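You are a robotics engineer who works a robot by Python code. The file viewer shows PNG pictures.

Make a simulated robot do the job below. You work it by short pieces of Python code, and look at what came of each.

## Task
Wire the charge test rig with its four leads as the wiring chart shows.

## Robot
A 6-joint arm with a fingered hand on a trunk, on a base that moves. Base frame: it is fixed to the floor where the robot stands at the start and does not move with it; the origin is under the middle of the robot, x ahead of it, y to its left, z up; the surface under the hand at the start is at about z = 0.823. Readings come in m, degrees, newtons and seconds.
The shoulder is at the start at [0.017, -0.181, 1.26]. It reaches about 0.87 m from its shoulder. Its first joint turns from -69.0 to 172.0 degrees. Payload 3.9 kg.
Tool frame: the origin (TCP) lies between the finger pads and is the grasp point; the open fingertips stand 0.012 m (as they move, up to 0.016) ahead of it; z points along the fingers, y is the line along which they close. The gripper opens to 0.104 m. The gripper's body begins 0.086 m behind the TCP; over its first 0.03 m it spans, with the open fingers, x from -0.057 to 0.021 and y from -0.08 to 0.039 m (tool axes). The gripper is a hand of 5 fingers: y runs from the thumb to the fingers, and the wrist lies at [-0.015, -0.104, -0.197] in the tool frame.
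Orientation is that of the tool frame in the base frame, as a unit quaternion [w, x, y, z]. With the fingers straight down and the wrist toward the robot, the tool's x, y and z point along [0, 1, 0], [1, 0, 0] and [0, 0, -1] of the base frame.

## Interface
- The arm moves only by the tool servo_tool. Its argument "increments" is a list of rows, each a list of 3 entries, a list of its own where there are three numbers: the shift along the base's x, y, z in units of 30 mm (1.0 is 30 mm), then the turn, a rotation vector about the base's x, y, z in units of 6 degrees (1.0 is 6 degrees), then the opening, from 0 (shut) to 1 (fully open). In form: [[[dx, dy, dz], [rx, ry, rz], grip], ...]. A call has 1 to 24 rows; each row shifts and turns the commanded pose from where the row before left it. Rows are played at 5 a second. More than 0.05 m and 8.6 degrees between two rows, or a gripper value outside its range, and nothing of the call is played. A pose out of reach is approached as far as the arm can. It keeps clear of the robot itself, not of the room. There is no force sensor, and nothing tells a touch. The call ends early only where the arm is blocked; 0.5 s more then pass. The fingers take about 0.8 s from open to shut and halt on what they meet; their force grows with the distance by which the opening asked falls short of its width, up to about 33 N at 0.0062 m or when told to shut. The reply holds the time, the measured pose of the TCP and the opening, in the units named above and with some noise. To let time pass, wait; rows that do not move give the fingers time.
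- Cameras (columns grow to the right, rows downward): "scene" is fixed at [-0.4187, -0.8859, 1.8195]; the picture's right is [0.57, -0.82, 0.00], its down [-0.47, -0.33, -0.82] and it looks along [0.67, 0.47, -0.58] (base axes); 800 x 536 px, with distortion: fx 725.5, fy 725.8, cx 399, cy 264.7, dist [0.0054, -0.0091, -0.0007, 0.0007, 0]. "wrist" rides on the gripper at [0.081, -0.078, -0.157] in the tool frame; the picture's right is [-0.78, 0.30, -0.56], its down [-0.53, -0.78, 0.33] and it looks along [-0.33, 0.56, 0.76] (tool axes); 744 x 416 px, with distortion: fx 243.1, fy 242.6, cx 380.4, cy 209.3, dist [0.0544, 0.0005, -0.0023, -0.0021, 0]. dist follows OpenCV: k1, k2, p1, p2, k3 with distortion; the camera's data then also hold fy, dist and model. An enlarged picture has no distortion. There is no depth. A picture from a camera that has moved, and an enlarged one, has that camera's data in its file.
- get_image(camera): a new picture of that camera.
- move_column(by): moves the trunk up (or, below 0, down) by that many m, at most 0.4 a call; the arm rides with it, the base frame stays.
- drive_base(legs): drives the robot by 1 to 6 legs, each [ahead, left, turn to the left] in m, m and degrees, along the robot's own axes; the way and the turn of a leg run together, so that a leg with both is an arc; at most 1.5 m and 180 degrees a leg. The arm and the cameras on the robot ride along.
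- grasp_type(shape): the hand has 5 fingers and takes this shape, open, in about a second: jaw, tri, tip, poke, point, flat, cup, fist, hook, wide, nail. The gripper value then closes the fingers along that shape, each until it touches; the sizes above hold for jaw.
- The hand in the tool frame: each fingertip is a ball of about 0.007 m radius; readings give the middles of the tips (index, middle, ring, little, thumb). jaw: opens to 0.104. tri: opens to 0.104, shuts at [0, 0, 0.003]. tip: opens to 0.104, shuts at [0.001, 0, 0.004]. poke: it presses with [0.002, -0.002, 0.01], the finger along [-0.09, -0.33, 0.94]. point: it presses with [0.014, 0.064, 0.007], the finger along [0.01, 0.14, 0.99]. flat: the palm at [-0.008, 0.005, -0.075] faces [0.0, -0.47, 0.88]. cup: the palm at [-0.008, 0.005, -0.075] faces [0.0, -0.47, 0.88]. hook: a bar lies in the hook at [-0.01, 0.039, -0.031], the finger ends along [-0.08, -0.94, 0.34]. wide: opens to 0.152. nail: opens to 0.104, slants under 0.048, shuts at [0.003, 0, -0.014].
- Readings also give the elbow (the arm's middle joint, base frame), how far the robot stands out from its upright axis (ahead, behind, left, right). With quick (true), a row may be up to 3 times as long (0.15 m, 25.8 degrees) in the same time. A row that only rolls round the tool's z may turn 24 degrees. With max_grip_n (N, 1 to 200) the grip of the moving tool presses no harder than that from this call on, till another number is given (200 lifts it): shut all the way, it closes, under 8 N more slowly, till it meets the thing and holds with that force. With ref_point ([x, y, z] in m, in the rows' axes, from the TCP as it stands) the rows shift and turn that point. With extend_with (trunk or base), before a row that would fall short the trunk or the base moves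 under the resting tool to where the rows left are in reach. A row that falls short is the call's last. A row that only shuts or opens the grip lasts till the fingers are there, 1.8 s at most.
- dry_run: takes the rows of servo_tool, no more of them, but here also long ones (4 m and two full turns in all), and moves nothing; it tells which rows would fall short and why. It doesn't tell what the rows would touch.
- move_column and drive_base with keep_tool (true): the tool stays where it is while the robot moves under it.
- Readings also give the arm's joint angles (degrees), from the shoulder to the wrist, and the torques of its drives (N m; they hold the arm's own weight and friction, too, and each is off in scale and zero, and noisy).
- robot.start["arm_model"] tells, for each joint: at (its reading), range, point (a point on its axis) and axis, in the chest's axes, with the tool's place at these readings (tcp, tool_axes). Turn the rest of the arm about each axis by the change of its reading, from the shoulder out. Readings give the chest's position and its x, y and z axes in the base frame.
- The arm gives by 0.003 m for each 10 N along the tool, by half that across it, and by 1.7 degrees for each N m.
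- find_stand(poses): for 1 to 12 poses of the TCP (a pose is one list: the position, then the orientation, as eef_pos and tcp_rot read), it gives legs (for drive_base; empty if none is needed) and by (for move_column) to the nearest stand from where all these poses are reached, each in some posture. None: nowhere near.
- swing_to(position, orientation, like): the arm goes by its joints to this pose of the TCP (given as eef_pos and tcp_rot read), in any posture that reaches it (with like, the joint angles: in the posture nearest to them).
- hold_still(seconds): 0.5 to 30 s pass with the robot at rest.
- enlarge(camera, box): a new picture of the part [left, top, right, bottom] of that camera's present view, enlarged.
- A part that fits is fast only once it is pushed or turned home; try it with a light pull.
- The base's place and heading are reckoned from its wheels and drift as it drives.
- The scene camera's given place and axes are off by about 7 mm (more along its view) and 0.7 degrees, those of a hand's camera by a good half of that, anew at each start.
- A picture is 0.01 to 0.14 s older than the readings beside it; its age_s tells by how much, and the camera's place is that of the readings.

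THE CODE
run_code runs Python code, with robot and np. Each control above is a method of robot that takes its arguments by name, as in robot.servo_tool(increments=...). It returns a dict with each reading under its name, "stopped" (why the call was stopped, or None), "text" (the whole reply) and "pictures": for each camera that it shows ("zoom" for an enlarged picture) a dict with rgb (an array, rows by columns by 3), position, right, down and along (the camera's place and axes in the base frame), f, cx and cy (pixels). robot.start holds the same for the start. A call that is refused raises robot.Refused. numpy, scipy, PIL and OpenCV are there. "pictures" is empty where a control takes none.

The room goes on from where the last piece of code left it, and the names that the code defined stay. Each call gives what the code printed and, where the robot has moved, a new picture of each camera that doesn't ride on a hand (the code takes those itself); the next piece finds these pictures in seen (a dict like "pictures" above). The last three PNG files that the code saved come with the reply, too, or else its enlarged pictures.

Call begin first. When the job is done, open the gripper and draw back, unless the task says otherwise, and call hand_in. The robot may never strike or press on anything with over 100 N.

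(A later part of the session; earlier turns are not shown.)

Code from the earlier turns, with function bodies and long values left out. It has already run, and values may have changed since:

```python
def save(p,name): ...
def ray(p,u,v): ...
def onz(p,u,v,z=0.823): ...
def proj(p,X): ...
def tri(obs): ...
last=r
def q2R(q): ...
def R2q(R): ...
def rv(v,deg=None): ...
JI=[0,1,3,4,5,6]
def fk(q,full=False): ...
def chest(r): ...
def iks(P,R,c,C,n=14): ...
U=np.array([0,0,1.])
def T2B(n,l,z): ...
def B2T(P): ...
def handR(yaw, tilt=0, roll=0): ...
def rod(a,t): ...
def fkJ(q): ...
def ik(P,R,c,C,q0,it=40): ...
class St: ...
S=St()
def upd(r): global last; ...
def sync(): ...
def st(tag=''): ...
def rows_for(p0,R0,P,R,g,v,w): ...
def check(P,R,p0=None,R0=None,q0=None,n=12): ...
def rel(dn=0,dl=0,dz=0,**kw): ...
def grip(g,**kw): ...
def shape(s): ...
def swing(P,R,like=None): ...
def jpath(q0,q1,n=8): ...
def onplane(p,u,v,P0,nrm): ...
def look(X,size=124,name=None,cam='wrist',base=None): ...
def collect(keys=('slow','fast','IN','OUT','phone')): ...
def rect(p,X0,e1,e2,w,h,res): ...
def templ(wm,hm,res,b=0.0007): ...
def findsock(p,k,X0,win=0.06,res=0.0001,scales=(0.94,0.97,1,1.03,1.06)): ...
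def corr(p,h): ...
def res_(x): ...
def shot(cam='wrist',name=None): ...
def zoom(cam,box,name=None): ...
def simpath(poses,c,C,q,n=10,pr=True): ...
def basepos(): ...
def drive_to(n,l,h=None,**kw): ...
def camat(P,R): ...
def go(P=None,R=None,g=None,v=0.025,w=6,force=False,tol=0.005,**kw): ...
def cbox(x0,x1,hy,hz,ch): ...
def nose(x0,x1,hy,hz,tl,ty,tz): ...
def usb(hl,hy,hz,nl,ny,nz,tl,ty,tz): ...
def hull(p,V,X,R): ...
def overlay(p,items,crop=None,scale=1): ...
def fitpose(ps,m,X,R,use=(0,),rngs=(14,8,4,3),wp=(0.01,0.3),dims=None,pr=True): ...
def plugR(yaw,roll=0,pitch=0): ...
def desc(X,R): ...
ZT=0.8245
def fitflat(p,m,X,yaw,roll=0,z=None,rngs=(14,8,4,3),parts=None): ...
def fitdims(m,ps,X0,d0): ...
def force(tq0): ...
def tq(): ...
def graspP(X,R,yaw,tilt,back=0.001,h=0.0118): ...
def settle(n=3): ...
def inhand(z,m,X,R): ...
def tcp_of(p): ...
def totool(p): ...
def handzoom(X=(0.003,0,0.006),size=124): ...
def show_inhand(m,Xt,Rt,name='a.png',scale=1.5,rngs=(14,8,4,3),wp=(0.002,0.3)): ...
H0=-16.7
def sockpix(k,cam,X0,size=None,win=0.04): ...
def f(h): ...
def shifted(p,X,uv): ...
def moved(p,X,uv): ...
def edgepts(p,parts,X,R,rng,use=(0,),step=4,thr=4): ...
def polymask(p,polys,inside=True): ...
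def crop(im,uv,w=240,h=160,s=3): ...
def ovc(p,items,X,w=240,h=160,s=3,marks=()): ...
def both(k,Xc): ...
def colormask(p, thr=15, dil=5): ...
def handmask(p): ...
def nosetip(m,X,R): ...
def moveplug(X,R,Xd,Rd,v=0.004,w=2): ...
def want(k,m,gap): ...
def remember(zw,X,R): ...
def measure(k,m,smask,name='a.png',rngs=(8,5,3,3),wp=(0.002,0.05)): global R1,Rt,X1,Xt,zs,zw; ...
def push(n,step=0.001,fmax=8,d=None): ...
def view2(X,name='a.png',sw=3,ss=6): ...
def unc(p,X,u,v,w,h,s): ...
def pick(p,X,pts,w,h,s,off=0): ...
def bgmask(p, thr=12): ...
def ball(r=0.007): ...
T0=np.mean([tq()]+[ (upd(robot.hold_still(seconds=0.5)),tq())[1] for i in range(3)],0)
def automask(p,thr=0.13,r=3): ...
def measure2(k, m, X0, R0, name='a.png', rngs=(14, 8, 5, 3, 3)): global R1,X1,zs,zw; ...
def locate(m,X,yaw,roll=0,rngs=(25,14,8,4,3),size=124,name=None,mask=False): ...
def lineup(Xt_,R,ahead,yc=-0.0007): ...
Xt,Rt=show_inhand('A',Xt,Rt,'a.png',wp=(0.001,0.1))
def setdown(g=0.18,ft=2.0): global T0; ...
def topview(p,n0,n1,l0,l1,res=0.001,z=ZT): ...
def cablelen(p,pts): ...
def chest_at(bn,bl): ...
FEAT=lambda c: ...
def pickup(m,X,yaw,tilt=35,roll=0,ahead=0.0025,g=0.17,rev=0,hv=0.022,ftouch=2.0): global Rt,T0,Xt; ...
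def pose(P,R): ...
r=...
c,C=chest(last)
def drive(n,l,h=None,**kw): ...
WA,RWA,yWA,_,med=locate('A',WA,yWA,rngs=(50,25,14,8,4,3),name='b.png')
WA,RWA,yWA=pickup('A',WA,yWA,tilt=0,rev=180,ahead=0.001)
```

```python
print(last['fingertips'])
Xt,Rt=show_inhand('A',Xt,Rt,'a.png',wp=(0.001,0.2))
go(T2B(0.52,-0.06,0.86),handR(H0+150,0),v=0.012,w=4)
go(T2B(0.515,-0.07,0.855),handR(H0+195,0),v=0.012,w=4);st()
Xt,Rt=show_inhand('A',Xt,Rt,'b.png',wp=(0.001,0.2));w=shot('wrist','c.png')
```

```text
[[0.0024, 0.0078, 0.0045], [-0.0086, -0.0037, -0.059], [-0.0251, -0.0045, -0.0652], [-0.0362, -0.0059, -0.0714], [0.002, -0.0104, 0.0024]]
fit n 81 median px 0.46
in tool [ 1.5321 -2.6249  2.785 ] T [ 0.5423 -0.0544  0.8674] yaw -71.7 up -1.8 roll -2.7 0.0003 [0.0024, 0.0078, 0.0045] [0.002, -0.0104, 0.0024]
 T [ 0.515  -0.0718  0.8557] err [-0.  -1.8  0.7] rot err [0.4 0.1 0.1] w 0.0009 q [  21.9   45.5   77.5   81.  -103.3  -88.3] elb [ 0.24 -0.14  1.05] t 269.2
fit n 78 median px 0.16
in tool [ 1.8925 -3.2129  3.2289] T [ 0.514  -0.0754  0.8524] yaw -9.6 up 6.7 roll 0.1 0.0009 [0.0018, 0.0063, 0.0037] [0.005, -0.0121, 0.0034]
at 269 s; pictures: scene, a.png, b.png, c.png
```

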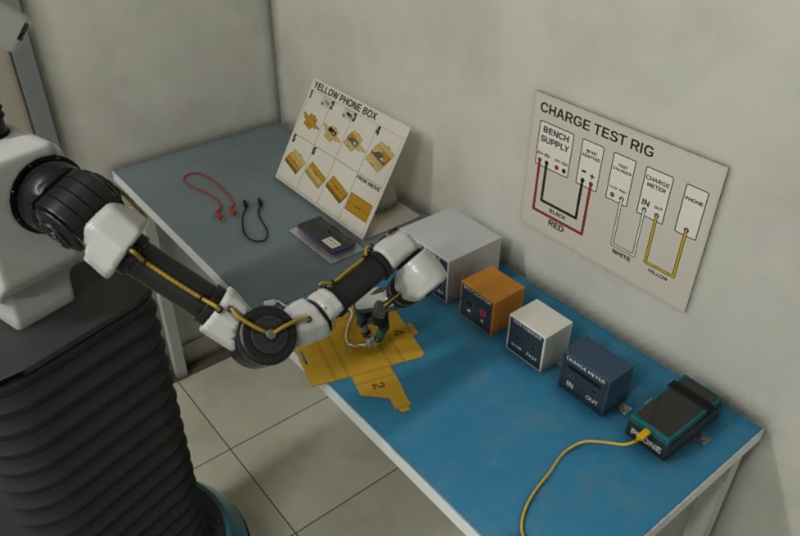

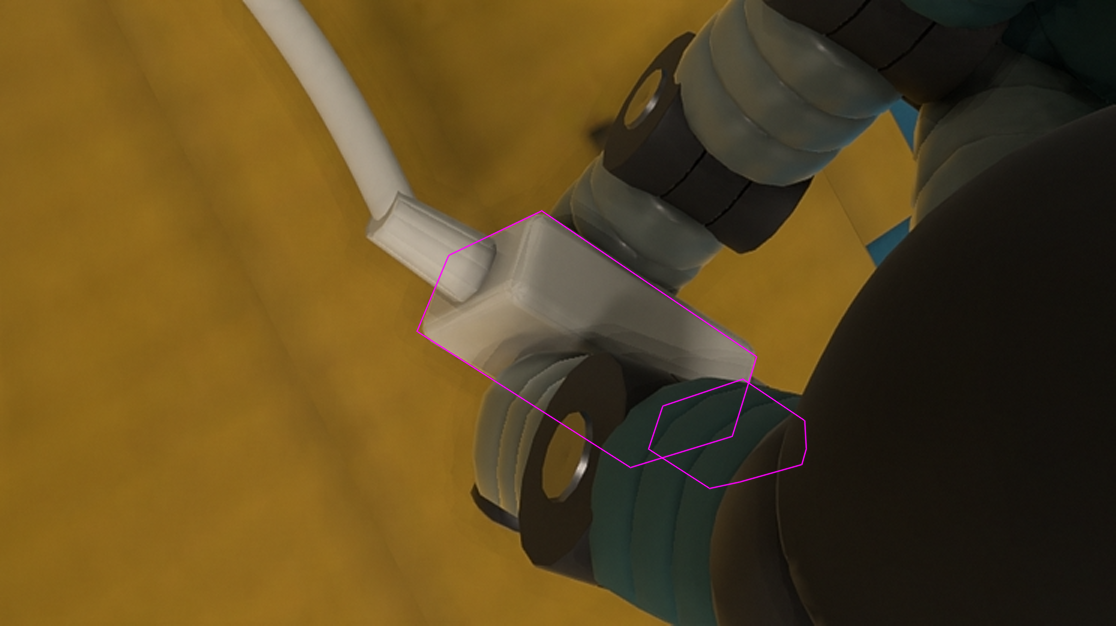

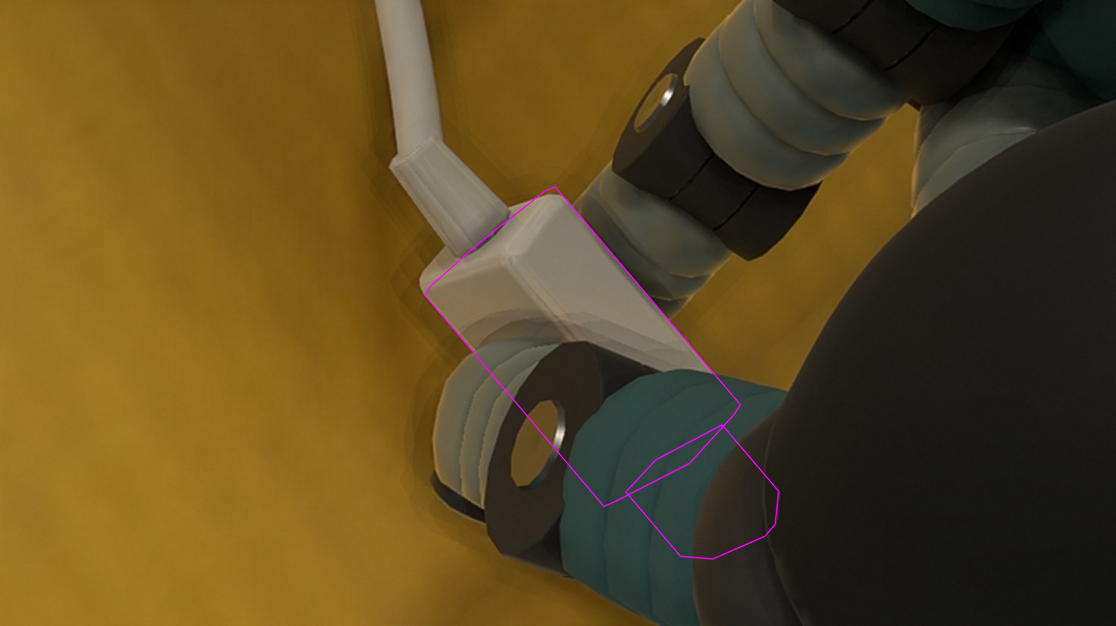

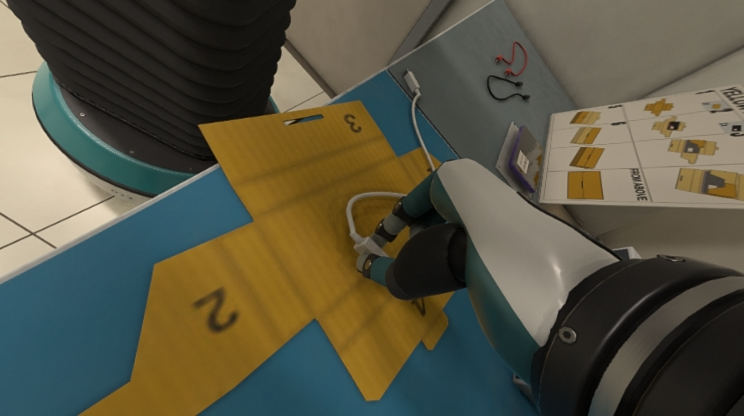

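```python
def setdown(g=0.2,ft=1.8,z0=0.018):
    global T0
    go(S.cp+U*(ZT+z0-S.p[2]),v=0.004);T0=np.mean([tq()]+[(upd(robot.hold_still(seconds=0.5)),tq())[1] for i in range(2)],0)
    for i in range(14):
        rel(dz=-0.0009);F=force(T0)
        if F[2]>ft and S.p[2]-ZT<0.0155 or F[2]>4:break
    print('touch',round((S.cp[2]-ZT)*1000,1),round((S.p[2]-ZT)*1000,1),F.round(1));grip(g)
setdown(g=0.24)
z=handzoom();save(z,'a.png')
X=S.p+S.R@Xt;rel(dz=0.05,v=0.006)
FEAT=lambda c:c[...,2]
z=look(X,150,'b.png');w=shot('wrist','c.png')
```

```text
touch 11.9 14.0 [ 0.6 -1.3  2.6]
at 278 s; pictures: scene, a.png, b.png, c.png
```

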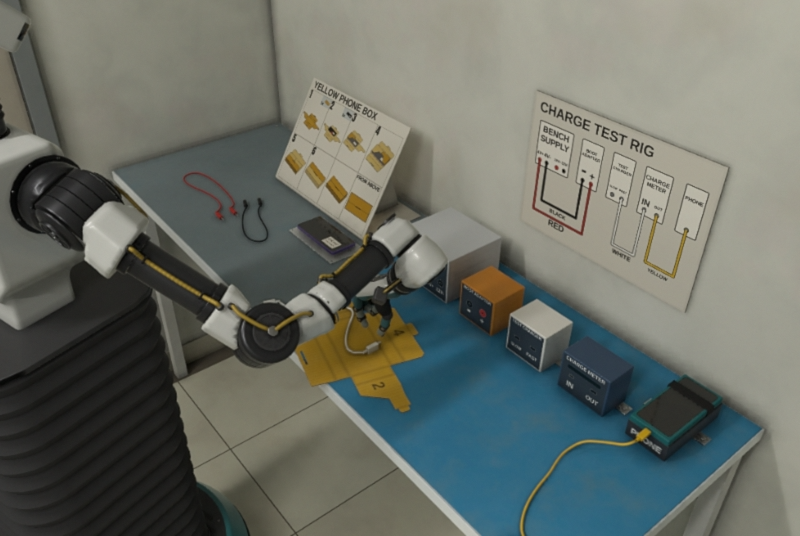

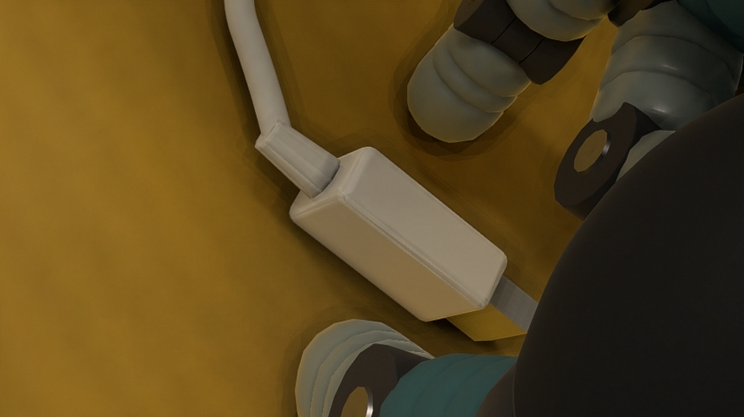

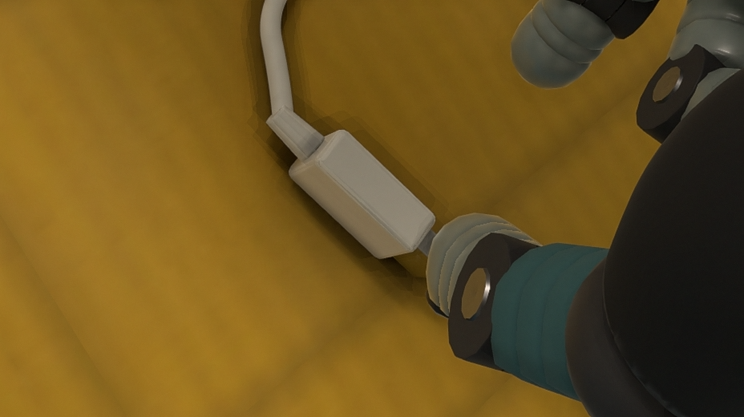

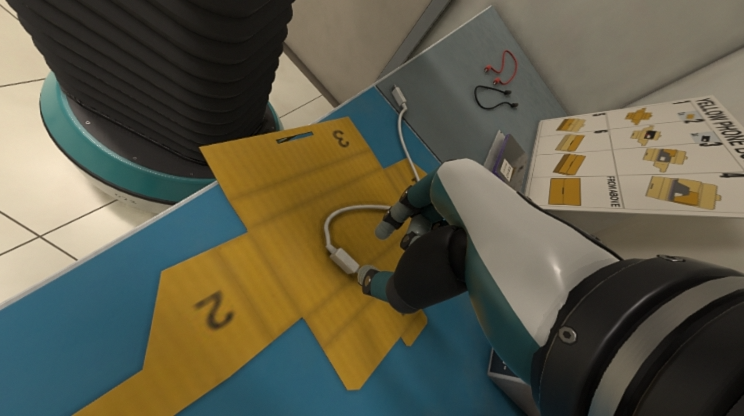

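```python
zz=ZT;ZT=zz+0.0015;WA,RWA,yWA,med,_=fitflat(z,'A',onz(z,362,192,0.834),0,rngs=(25,14,8,4,3));ZT=zz;print(desc(WA,RWA),med)
go(T2B(0.53,-0.05,0.94),handR(H0+120,5));go(T2B(0.53,-0.04,0.94),handR(H0+70,10))
drive(-0.07,0.50)
go(T2B(0.45,0.19,0.92),handR(H0+20,20));st()
FEAT=lambda c:c[...,0]
z=look(T2B(0.42,0.19,0.83),200,'a.png')
```

```text
T [ 0.5103 -0.0732  0.8338] yaw 0.0 up -0.0 roll 0.0 0.8794318194254461
Traceback (most recent call last):
  File "code76", line 3, in <module>
    go(T2B(0.53,-0.05,0.94),handR(H0+120,5));go(T2B(0.53,-0.04,0.94),handR(H0+70,10))
    ~~^^^^^^^^^^^^^^^^^^^^^^^^^^^^^^^^^^^^^^
  File "code31", line 8, in go
    if not ok: raise Exception('out of reach in model %s'%q)
               ^^^^^^^^^^^^^^^^^^^^^^^^^^^^^^^^^^^^^^^^^^^^^
Exception: out of reach in model [-21.  87.   0. 114.  71. -34.  19.]
at 278 s; pictures: none, as the robot has not moved
```

```python
def route(wps,**kw):
    for n_,l_,z_,y_,t_,*r_ in wps: go(T2B(n_,l_,z_),handR(H0+y_,t_,*r_),**kw)
route([(0.53,0.0,0.93,170,0),(0.55,0.02,0.93,120,5),(0.55,0.0,0.93,70,10)])
drive(-0.07,0.50)
go(T2B(0.45,0.19,0.92),handR(H0+20,20));st()
FEAT=lambda c:c[...,0]
z=look(T2B(0.42,0.19,0.83),200,'a.png')
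```

```text
base (array([-0.074 ,  0.5126]), 0.5) 285.4
 T [0.4485 0.1914 0.9205] err [-1.5  1.4  0.5] rot err [-0.3 -0.2 -0.1] w 0.0261 q [ -2.2  35.2 117.6  -3.9 -97.1 100.6] elb [0.06 0.16 0.98] t 288.6
at 289 s; pictures: scene, a.png
```

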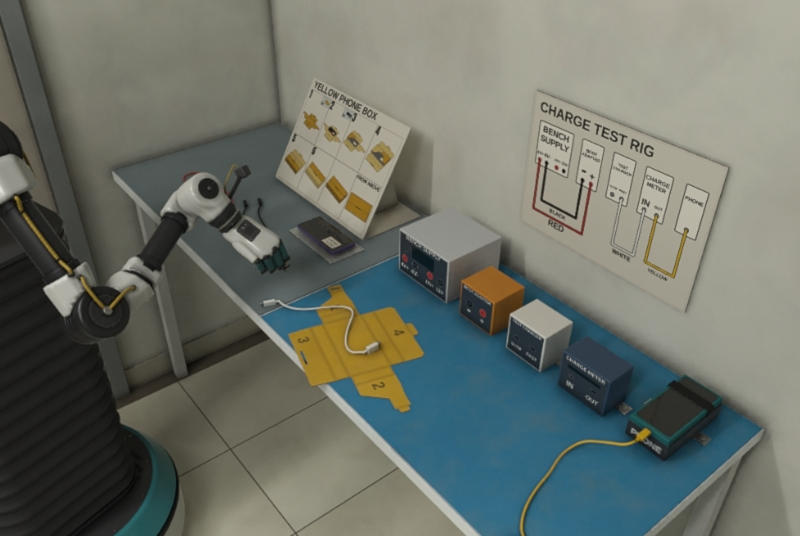

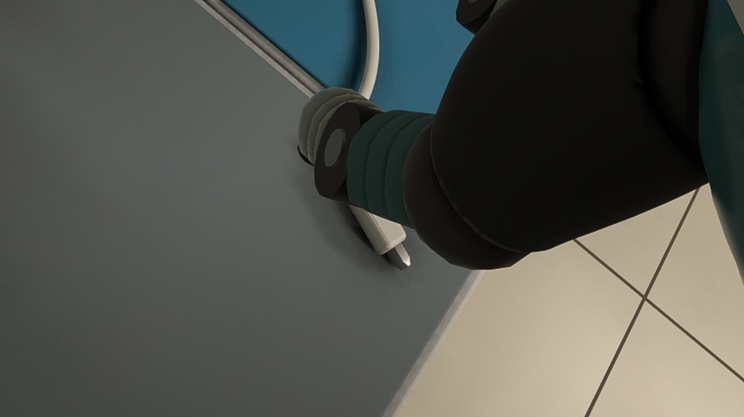

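```python
go(T2B(0.41,0.15,0.885),handR(H0+0,20));st()
X0=onz(z,372,218,0.83);print(B2T(X0))
z=look(X0,150);WC,RWC,yWC,med,_=fitflat(z,'C',X0,165,rngs=(25,14,8,4,3));print(desc(WC,RWC),med)
save(overlay(z,[('C',WC,RWC)],scale=1.5),'a.png')
```

```text
T [0.4083 0.1506 0.8863] err [-1.7  0.6  1.3] rot err [-0.1 -0.3 -0.3] w 0.0261 q [  -6.5   34.5  114.6   -7.8 -103.8  118. ] elb [0.04 0.16 0.99] t 289.9
[0.4198 0.1914 0.83  ]
T [0.4219 0.1913 0.8301] yaw 161.4 up -0.0 roll 0.0 0.17460795069401117
at 290 s; pictures: scene, a.png
```

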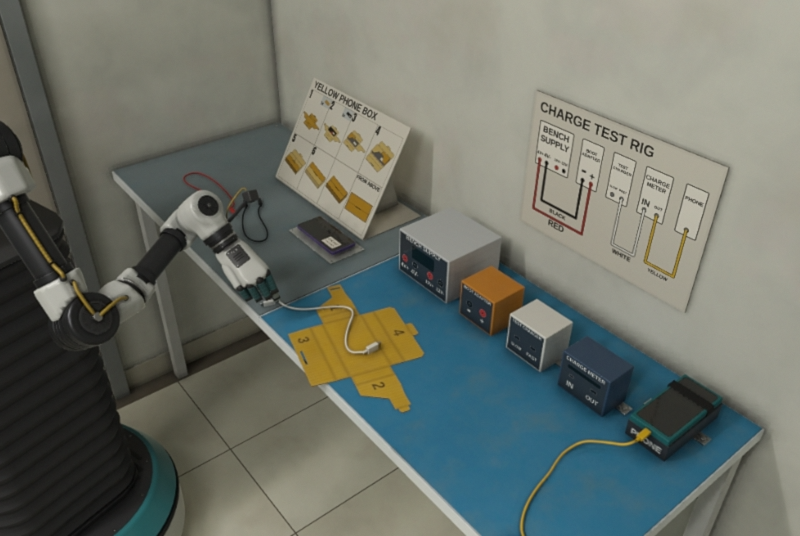

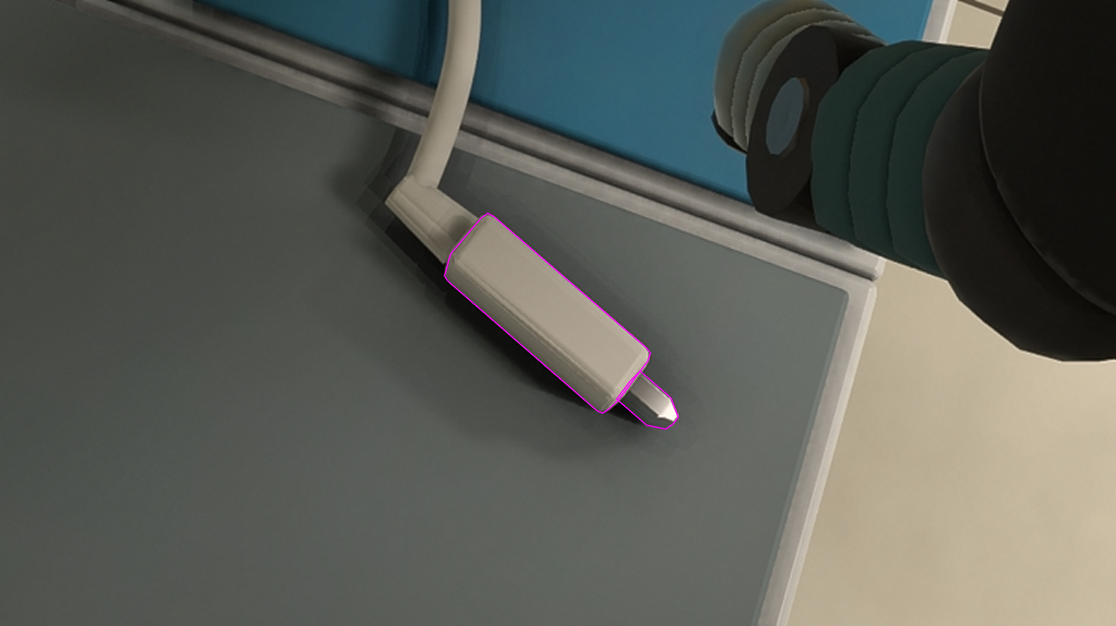

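```python
for t in (15,20,25,30):print(t,check(WC+U*0.04,handR(H0+yWC-180,t)),check(WC+U*0.005,handR(H0+yWC-180,t)))
grip(0.15)
go(T2B(0.42,0.18,0.88),handR(H0+yWC-180,27))
WC,RWC,yWC=pickup('C',WC,yWC,tilt=27,rev=-180,ahead=0.0,g=0.15,hv=0.010)
```

```text
15 (np.False_, array([  11.,   18.,    0.,   98.,  -23., -115.,  118.]), np.float64(0.955)) (np.True_, array([   9.,   17.,    0.,   94.,  -23., -110.,  120.]), np.float64(0.95))
20 (np.True_, array([   8.,   18.,    0.,  100.,  -25., -112.,  121.]), np.float64(0.95)) (np.True_, array([   7.,   16.,    0.,   95.,  -26., -107.,  124.]), np.float64(0.946))
25 (np.True_, array([   6.,   17.,    0.,  102.,  -29., -108.,  124.]), np.float64(0.945)) (np.True_, array([   4.,   15.,    0.,   97.,  -29., -103.,  127.]), np.float64(0.942))
30 (np.True_, array([   3.,   15.,    0.,  103.,  -32., -104.,  127.]), np.float64(0.942)) (np.True_, array([  2.,  14.,   0.,  98., -33., -99., 131.]), np.float64(0.939))
hover T [0.4218 0.19   0.8301] yaw 161.5 up -0.0 roll 0.0 0.33
low T [0.4229 0.191  0.8301] yaw 161.5 up -0.0 roll 0.0 0.4 corr [-0.2  0.3  0. ]
touch 10.6 10.1 [2.1 0.2 3. ]
final [-0.1 -1.   6.2] left [0.4 0.2 0. ] 0.59
at 300 s; pictures: scene, c.png, a.png
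```

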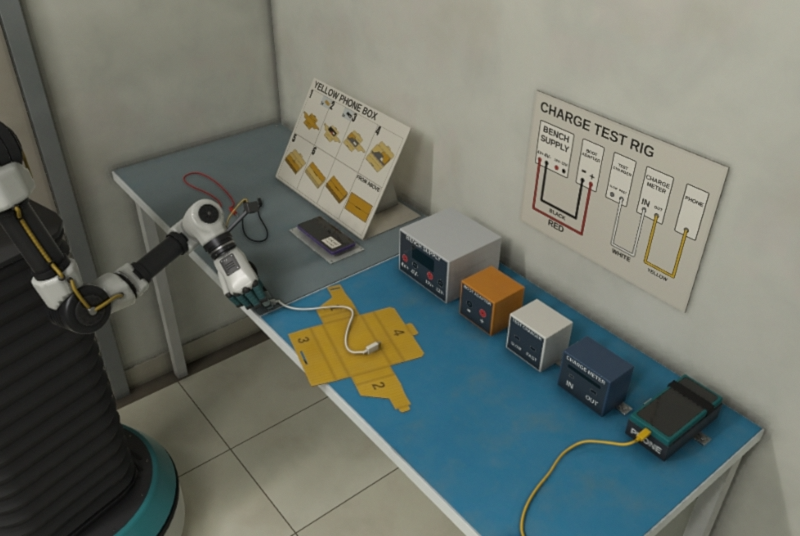

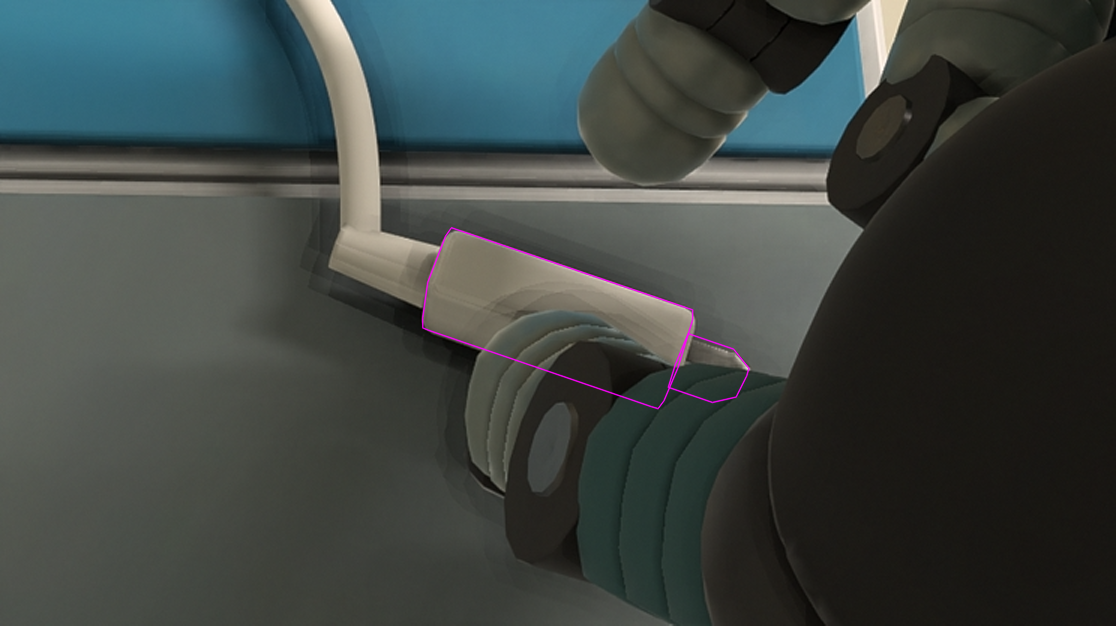

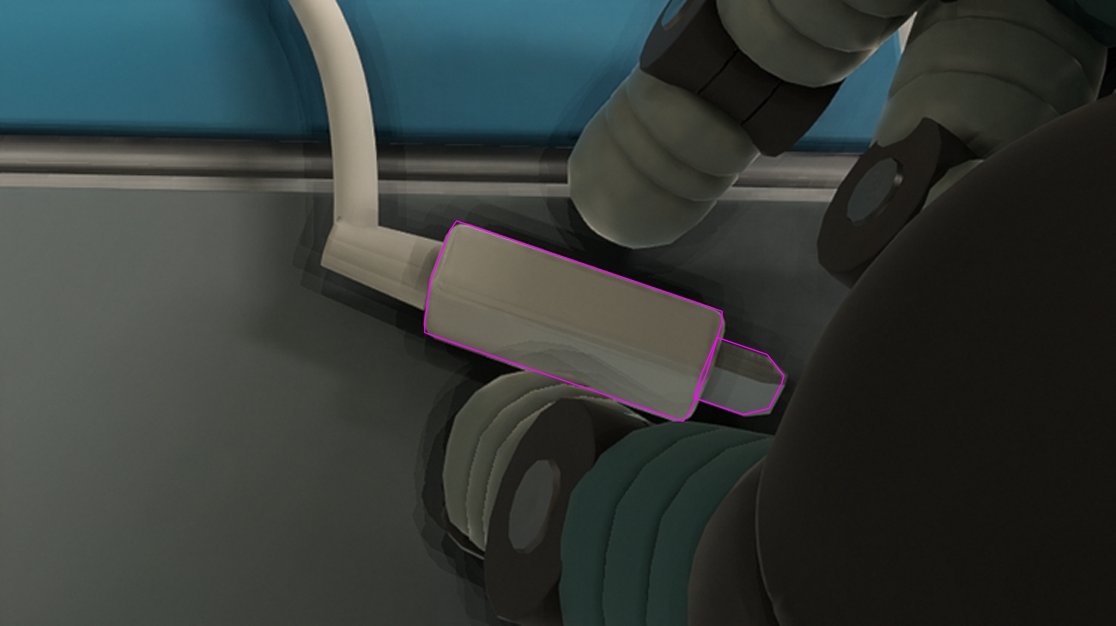

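```python
grip(0.0,max_grip_n=8);rel(dz=0.03,v=0.006)
Xt,Rt=show_inhand('C',Xt,Rt,'a.png',wp=(0.001,0.2))
route([(0.43,0.20,0.89,20,27),(0.43,0.22,0.92,65,27)],v=0.012,w=4);st()
drive(-0.07,0.22);st()
z=look(T2B(0.47,0.0,0.83),200,'b.png',cam='scene');w=shot('wrist','c.png')
```

```text
fit n 68 median px 0.68
in tool [-0.499  -0.4697  5.0456] T [0.4206 0.1892 0.8598] yaw 167.8 up 1.7 roll -1.4 0.0022 [0.0015, 0.0089, 0.0042] [-0.0005, -0.0089, 0.0032]
Traceback (most recent call last):
  File "code80", line 4, in <module>
    route([(0.43,0.20,0.89,20,27),(0.43,0.22,0.92,65,27)],v=0.012,w=4);st()
    ~~~~~^^^^^^^^^^^^^^^^^^^^^^^^^^^^^^^^^^^^^^^^^^^^^^^^^^^^^^^^^^^^^
  File "code77", line 3, in route
    for n_,l_,z_,y_,t_,*r_ in wps: go(T2B(n_,l_,z_),handR(H0+y_,t_,*r_),**kw)
                                   ~~^^^^^^^^^^^^^^^^^^^^^^^^^^^^^^^^^^^^^^^^
  File "code31", line 8, in go
    if not ok: raise Exception('out of reach in model %s'%q)
               ^^^^^^^^^^^^^^^^^^^^^^^^^^^^^^^^^^^^^^^^^^^^^
Exception: out of reach in model [-16.  65.   0. 137.  81. -45.  42.]
at 306 s; pictures: scene, a.png
```

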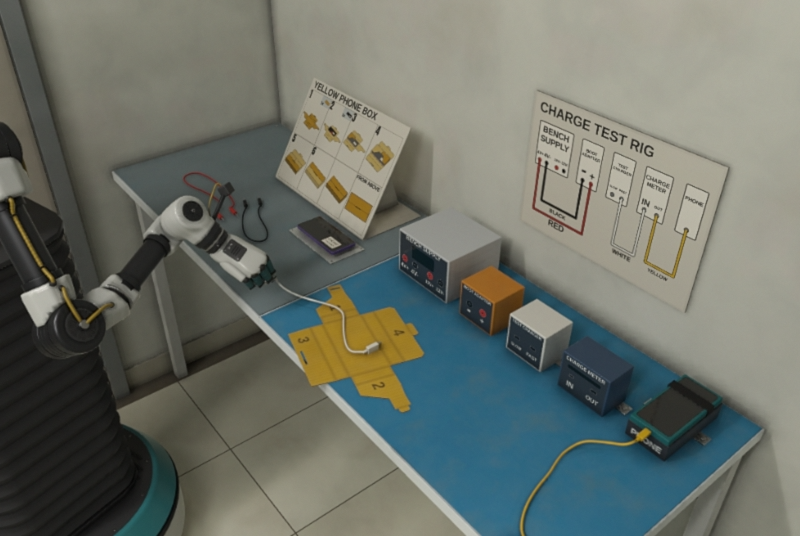

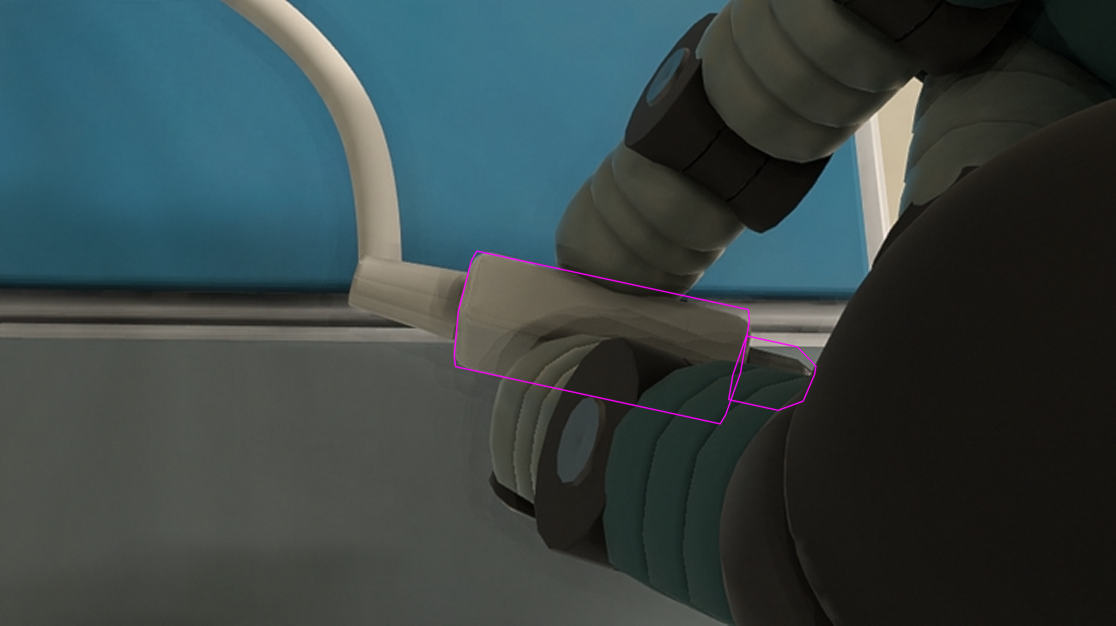

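```python
drive(-0.09,0.40,keep_tool=True);st()
route([(0.43,0.17,0.91,60,27),(0.43,0.19,0.92,85,27)],v=0.012,w=4);st()
drive(-0.09,0.17);st()
z=look(T2B(0.47,0.0,0.83),200,'b.png',cam='scene');w=shot('wrist','c.png')
```

```text
base (array([-0.0873,  0.3973]), 0.5) 308.5
 T [0.4301 0.2013 0.8897] err [0. 0. 0.] rot err [0. 0. 0.] w 0.0041 q [  2.8   2.  112.7 -34.2 -86.8  90.6] elb [0.02 0.23 0.93] t 309.3
 T [0.4297 0.1911 0.9193] err [-0.3  1.1 -0.7] rot err [ 0.1  0.  -0.1] w 0.0044 q [-19.3  63.  122.4  36.9 -44.8  69. ] elb [ 0.05 -0.06  1.11] t 313.8
base (array([-0.09  ,  0.1673]), 0.6) 316.2
 T [ 0.4266 -0.0408  0.9193] err [0. 0. 0.] rot err [0. 0. 0.] w 0.0044 q [-19.3  62.8 122.3  36.8 -44.8  68.9] elb [ 0.05 -0.29  1.1 ] t 317.0
at 317 s; pictures: scene, b.png, c.png
```

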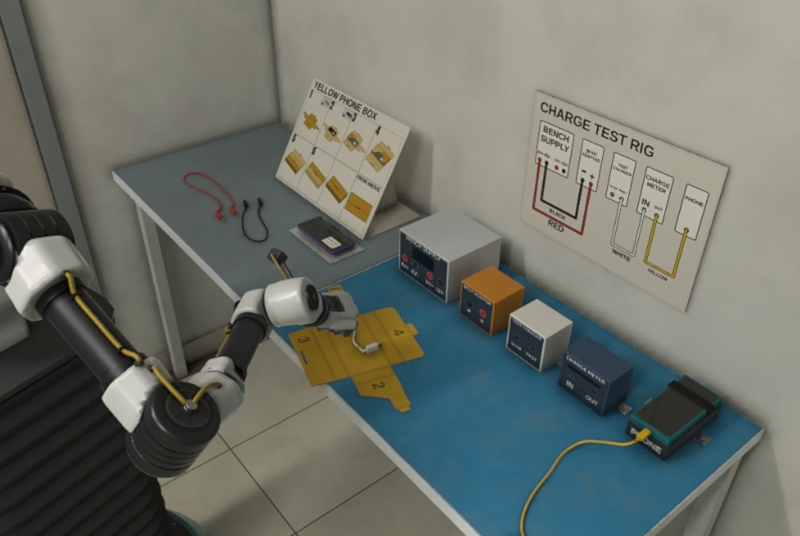

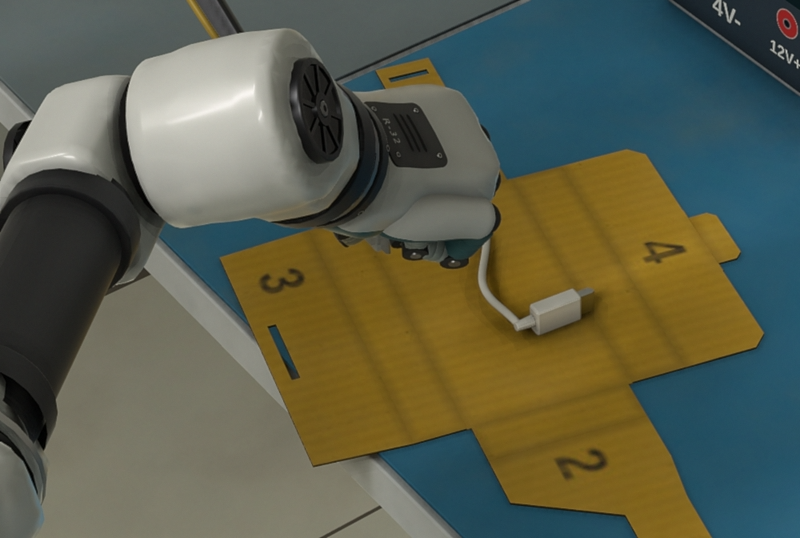

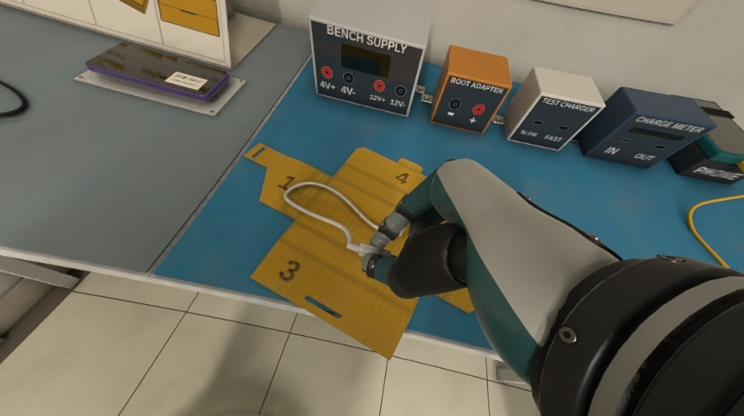

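```python
drive(-0.08,-0.09);st()
z=look(T2B(0.47,-0.15,0.83),200,'b.png',cam='scene');w=shot('wrist','c.png')
```

```text
base (array([-0.0774, -0.0851]), 0.9) 320.0
 T [ 0.4372 -0.2942  0.9204] err [0. 0. 0.] rot err [0. 0. 0.] w 0.0044 q [-19.1  62.6 122.4  36.9 -45.1  68.7] elb [ 0.06 -0.54  1.1 ] t 320.8
at 321 s; pictures: scene, b.png, c.png
```

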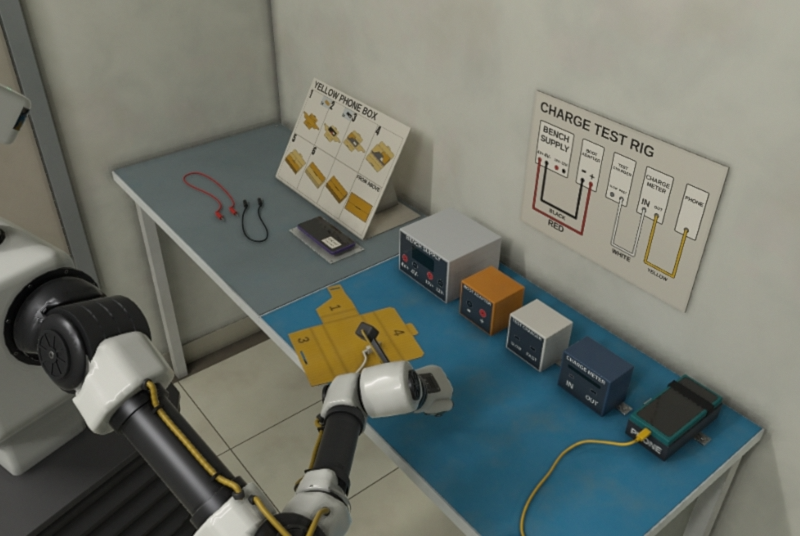

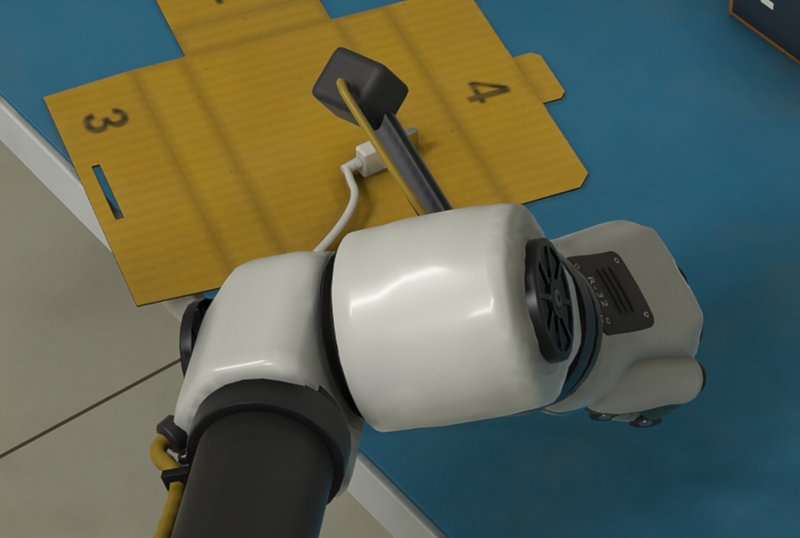

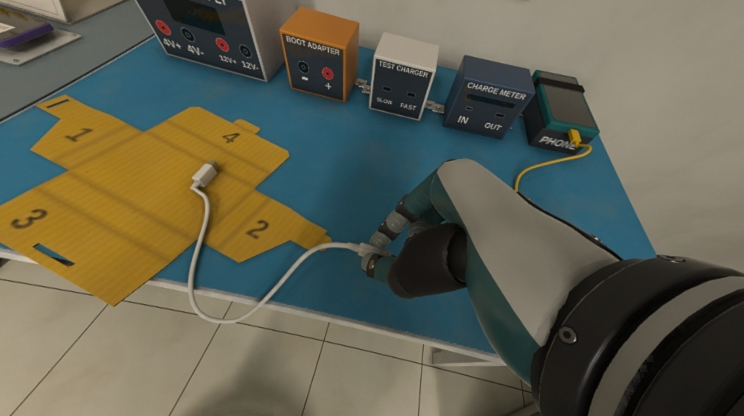

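```python
route([(0.43,-0.245,0.90,110,27)],v=0.012,w=4)
drive(0.02,-0.17);st()
route([(0.52,-0.335,0.875,140,27),(0.515,-0.335,0.86,168,27)],v=0.012,w=4);st()
Xt,Rt=show_inhand('C',Xt,Rt,'a.png',wp=(0.001,0.2));w=shot('wrist','c.png')
```

```text
base (array([ 0.0166, -0.1729]), 1.2) 324.5
 T [ 0.5265 -0.3301  0.9009] err [0. 0. 0.] rot err [0. 0. 0.] w 0.0022 q [ -3.6  48.4 115.7  61.  -58.8  24.2] elb [ 0.17 -0.57  1.04] t 325.4
 T [ 0.5166 -0.3339  0.8598] err [ 1.6  1.1 -0.2] rot err [-0.3 -0.  -0.2] w 0.0009 q [  26.2   31.5   79.7   75.6 -106.1  -43.3] elb [ 0.27 -0.46  1.02] t 329.9
fit n 73 median px 0.4
in tool [-0.7184 -1.0782  4.6238] T [ 0.5149 -0.3347  0.8554] yaw -12.1 up 3.3 roll -2.8 0.0009 [0.0015, 0.0089, 0.0042] [0.0004, -0.0091, 0.0034]
at 330 s; pictures: scene, a.png, c.png
```

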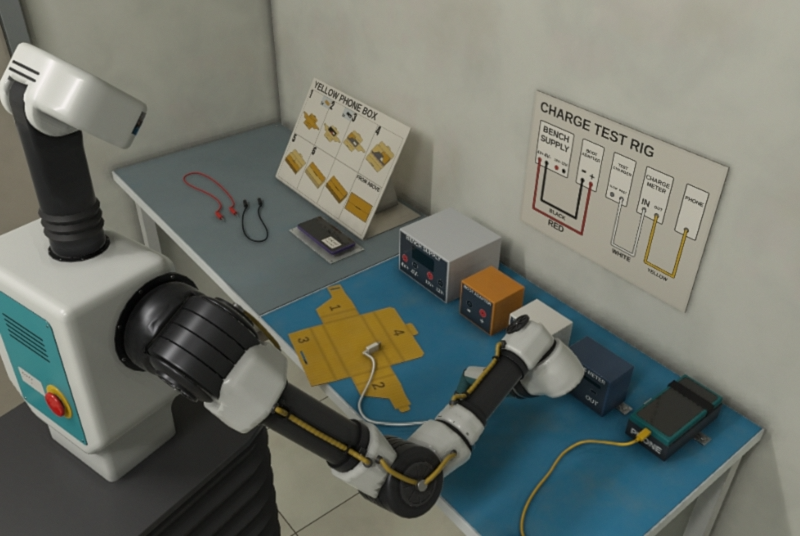

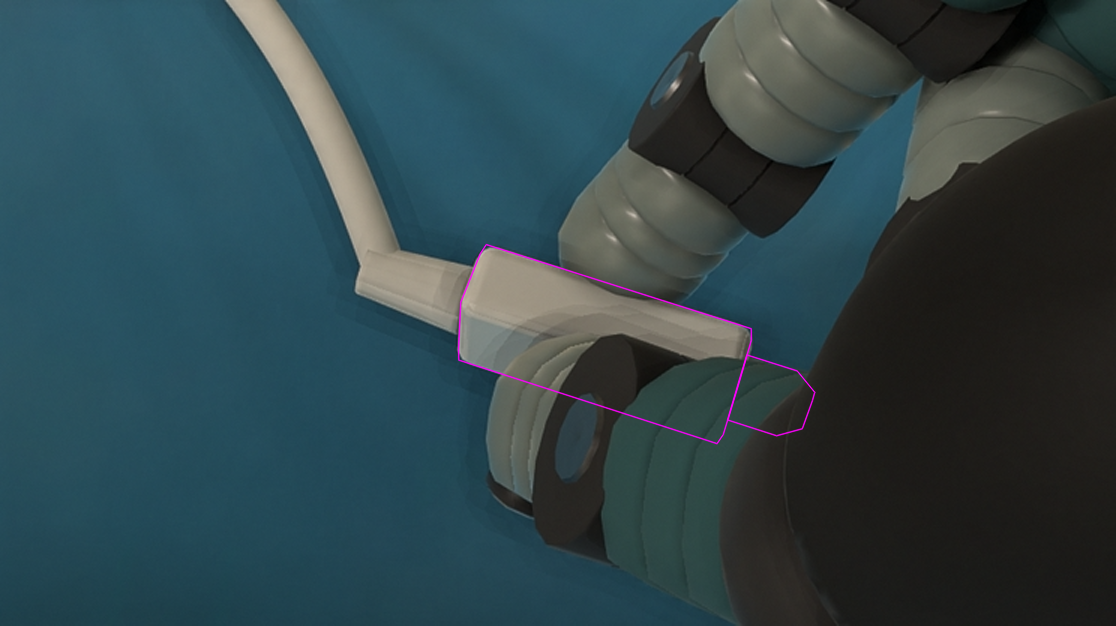

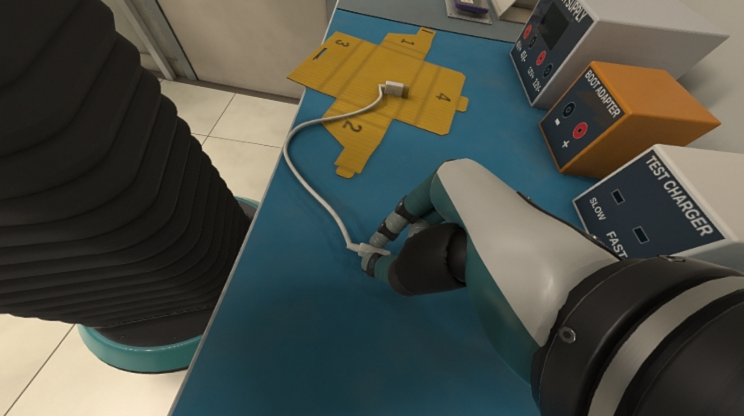

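```python
ok=check(T2B(0.525,-0.345,0.85),handR(H0+175,27));print(ok)
go(T2B(0.525,-0.345,0.85),handR(H0+(175 if ok[0] else 168),27),v=0.008,w=3)
setdown(g=0.17,z0=0.016)
X=S.p+S.R@Xt;rel(dz=0.012,v=0.004)
WC,RWC,yWC,_,med=locate('C',X,-8,name='a.png');print(desc(WC,RWC),med)
rel(dz=0.05,v=0.01)
route([(0.52,-0.30,0.93,130,20),(0.55,-0.27,0.93,80,25)]);st()
```

```text
(np.True_, array([  33.,   29.,    0.,   68.,   70., -112.,  -55.]), np.float64(1.018))
touch 9.9 11.4 [ 0.3 -1.1  2.6]
T [ 0.5224 -0.3436  0.8301] yaw -27.4 up -0.0 roll 0.0 0.2235918154779506
 T [ 0.5496 -0.2688  0.9296] err [-0.4  1.2 -0.4] rot err [ 0.  -0.  -0.4] w 0.0179 q [  7.3  13.1 121.6  11.3 -83.1  43.4] elb [ 0.17 -0.39  0.94] t 346.1
at 346 s; pictures: scene, a.png
```

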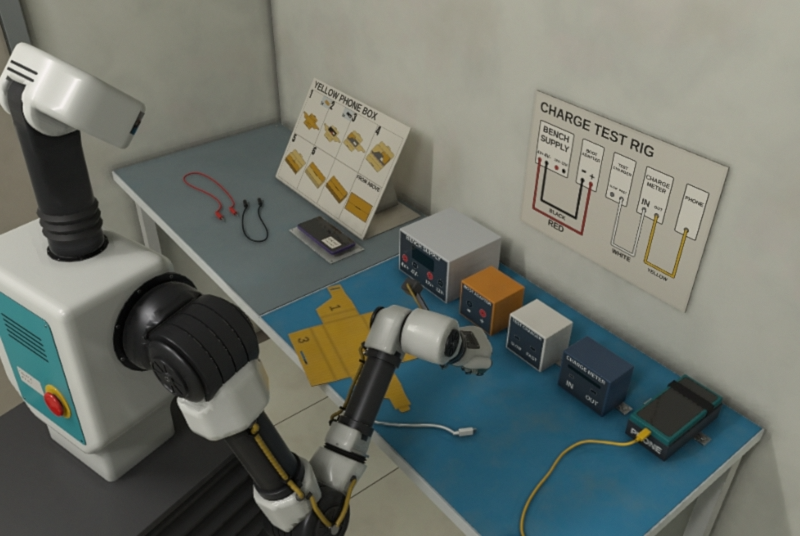

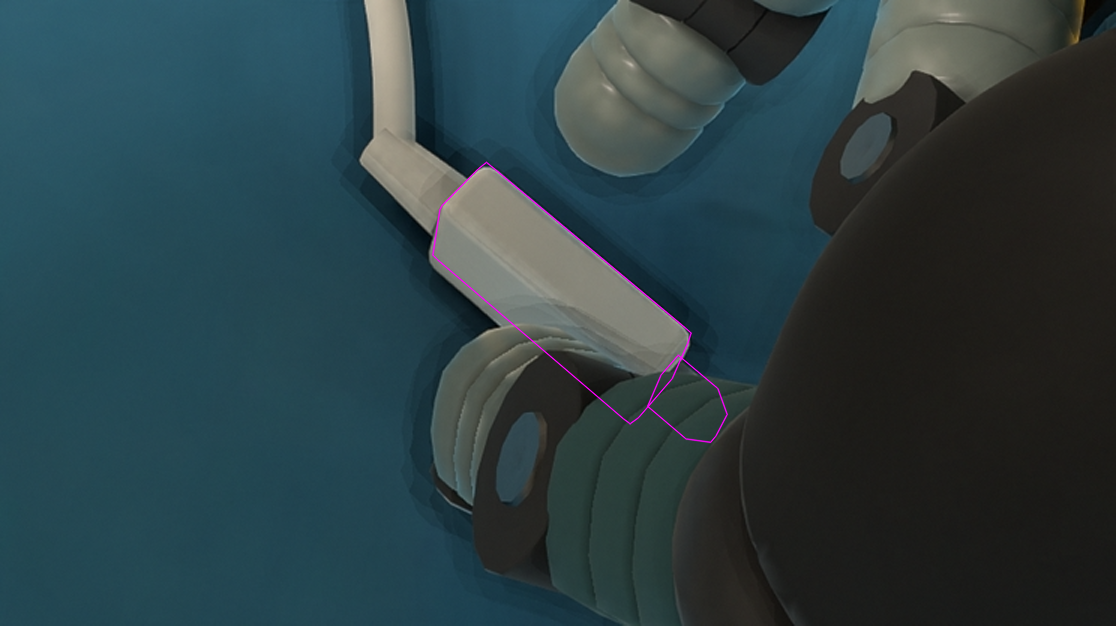

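```python
z=look(WC,150,'b.png')
route([(0.56,-0.40,0.94,40,30)])
drive(-0.02,0.22)
route([(0.50,-0.11,0.89,5,35)]);st()
FEAT=lambda c:c[...,2]
ZT0=0.8245;ZT=ZT0+0.0015
WA,RWA,yWA,_,med=locate('A',WA,5,rngs=(50,25,14,8,4,3),name='a.png',size=150);print(desc(WA,RWA),med)
```

```text
base (array([-0.0181,  0.2213]), 1.0) 351.0
 T [ 0.5014 -0.1098  0.8893] err [ 1.4  0.2 -0.7] rot err [-0.1  0.  -0.1] w 0.0179 q [ -8.7  29.2 113.3 -18.8 -87.  122.9] elb [ 0.08 -0.11  0.97] t 353.6
T [ 0.5062 -0.0668  0.8338] yaw 12.4 up -0.0 roll 0.0 1.652801157620722
at 354 s; pictures: scene, b.png, a.png
```

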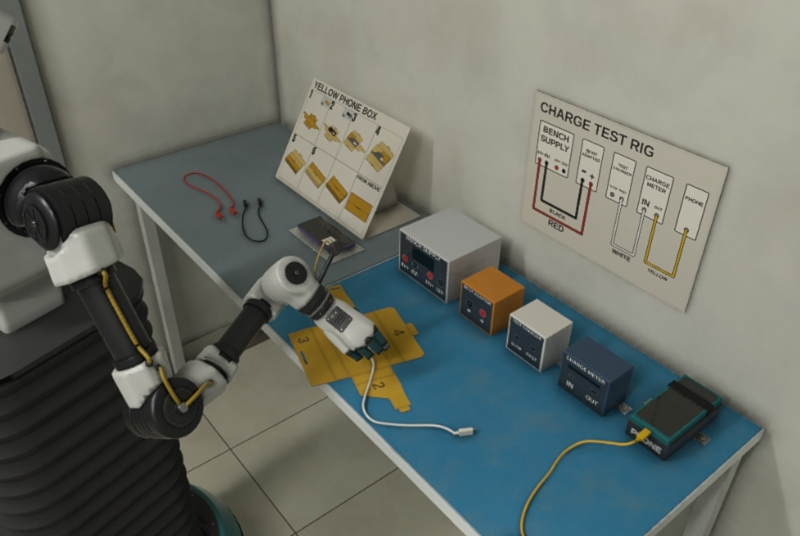

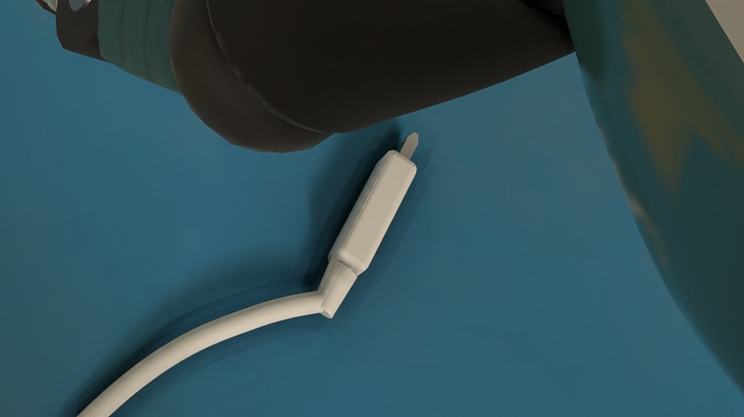

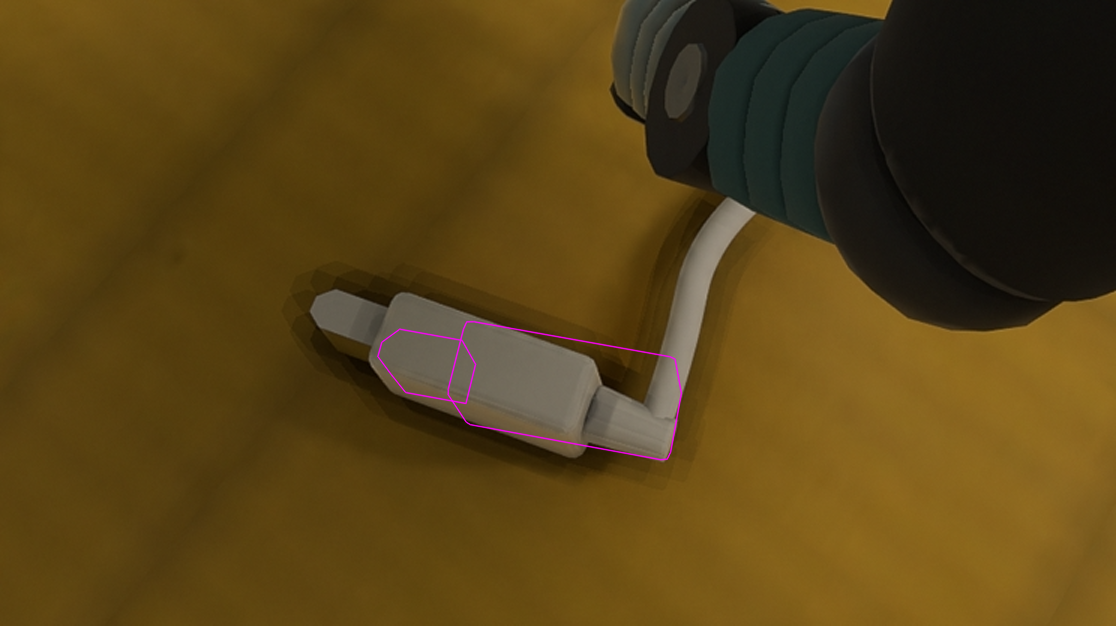

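```python
WA,RWA,yWA,_,med=locate('A',WA+RWA[:,0]*0.0095,2,rngs=(20,14,8,4,3),name='b.png',size=150);print(desc(WA,RWA),med)
assert med<0.7
WA,RWA,yWA=pickup('A',WA,yWA,tilt=35,ahead=0.002,g=0.18,hv=0.012)
```

```text
T [ 0.5156 -0.0649  0.8338] yaw 4.0 up -0.0 roll 0.0 0.5810669621473099
hover T [ 0.5161 -0.0651  0.8338] yaw 3.7 up -0.0 roll 0.0 0.08
low T [ 0.5164 -0.065   0.8338] yaw 3.8 up -0.0 roll 0.0 0.39 corr [-0.6 -0.1  0. ]
touch 9.1 10.8 [-0.4 -0.1  3.2]
final [ 2.8 -0.5  5.2] left [ 0.6 -0.1  0. ] 0.4
at 363 s; pictures: scene, b.png, c.png, a.png
```

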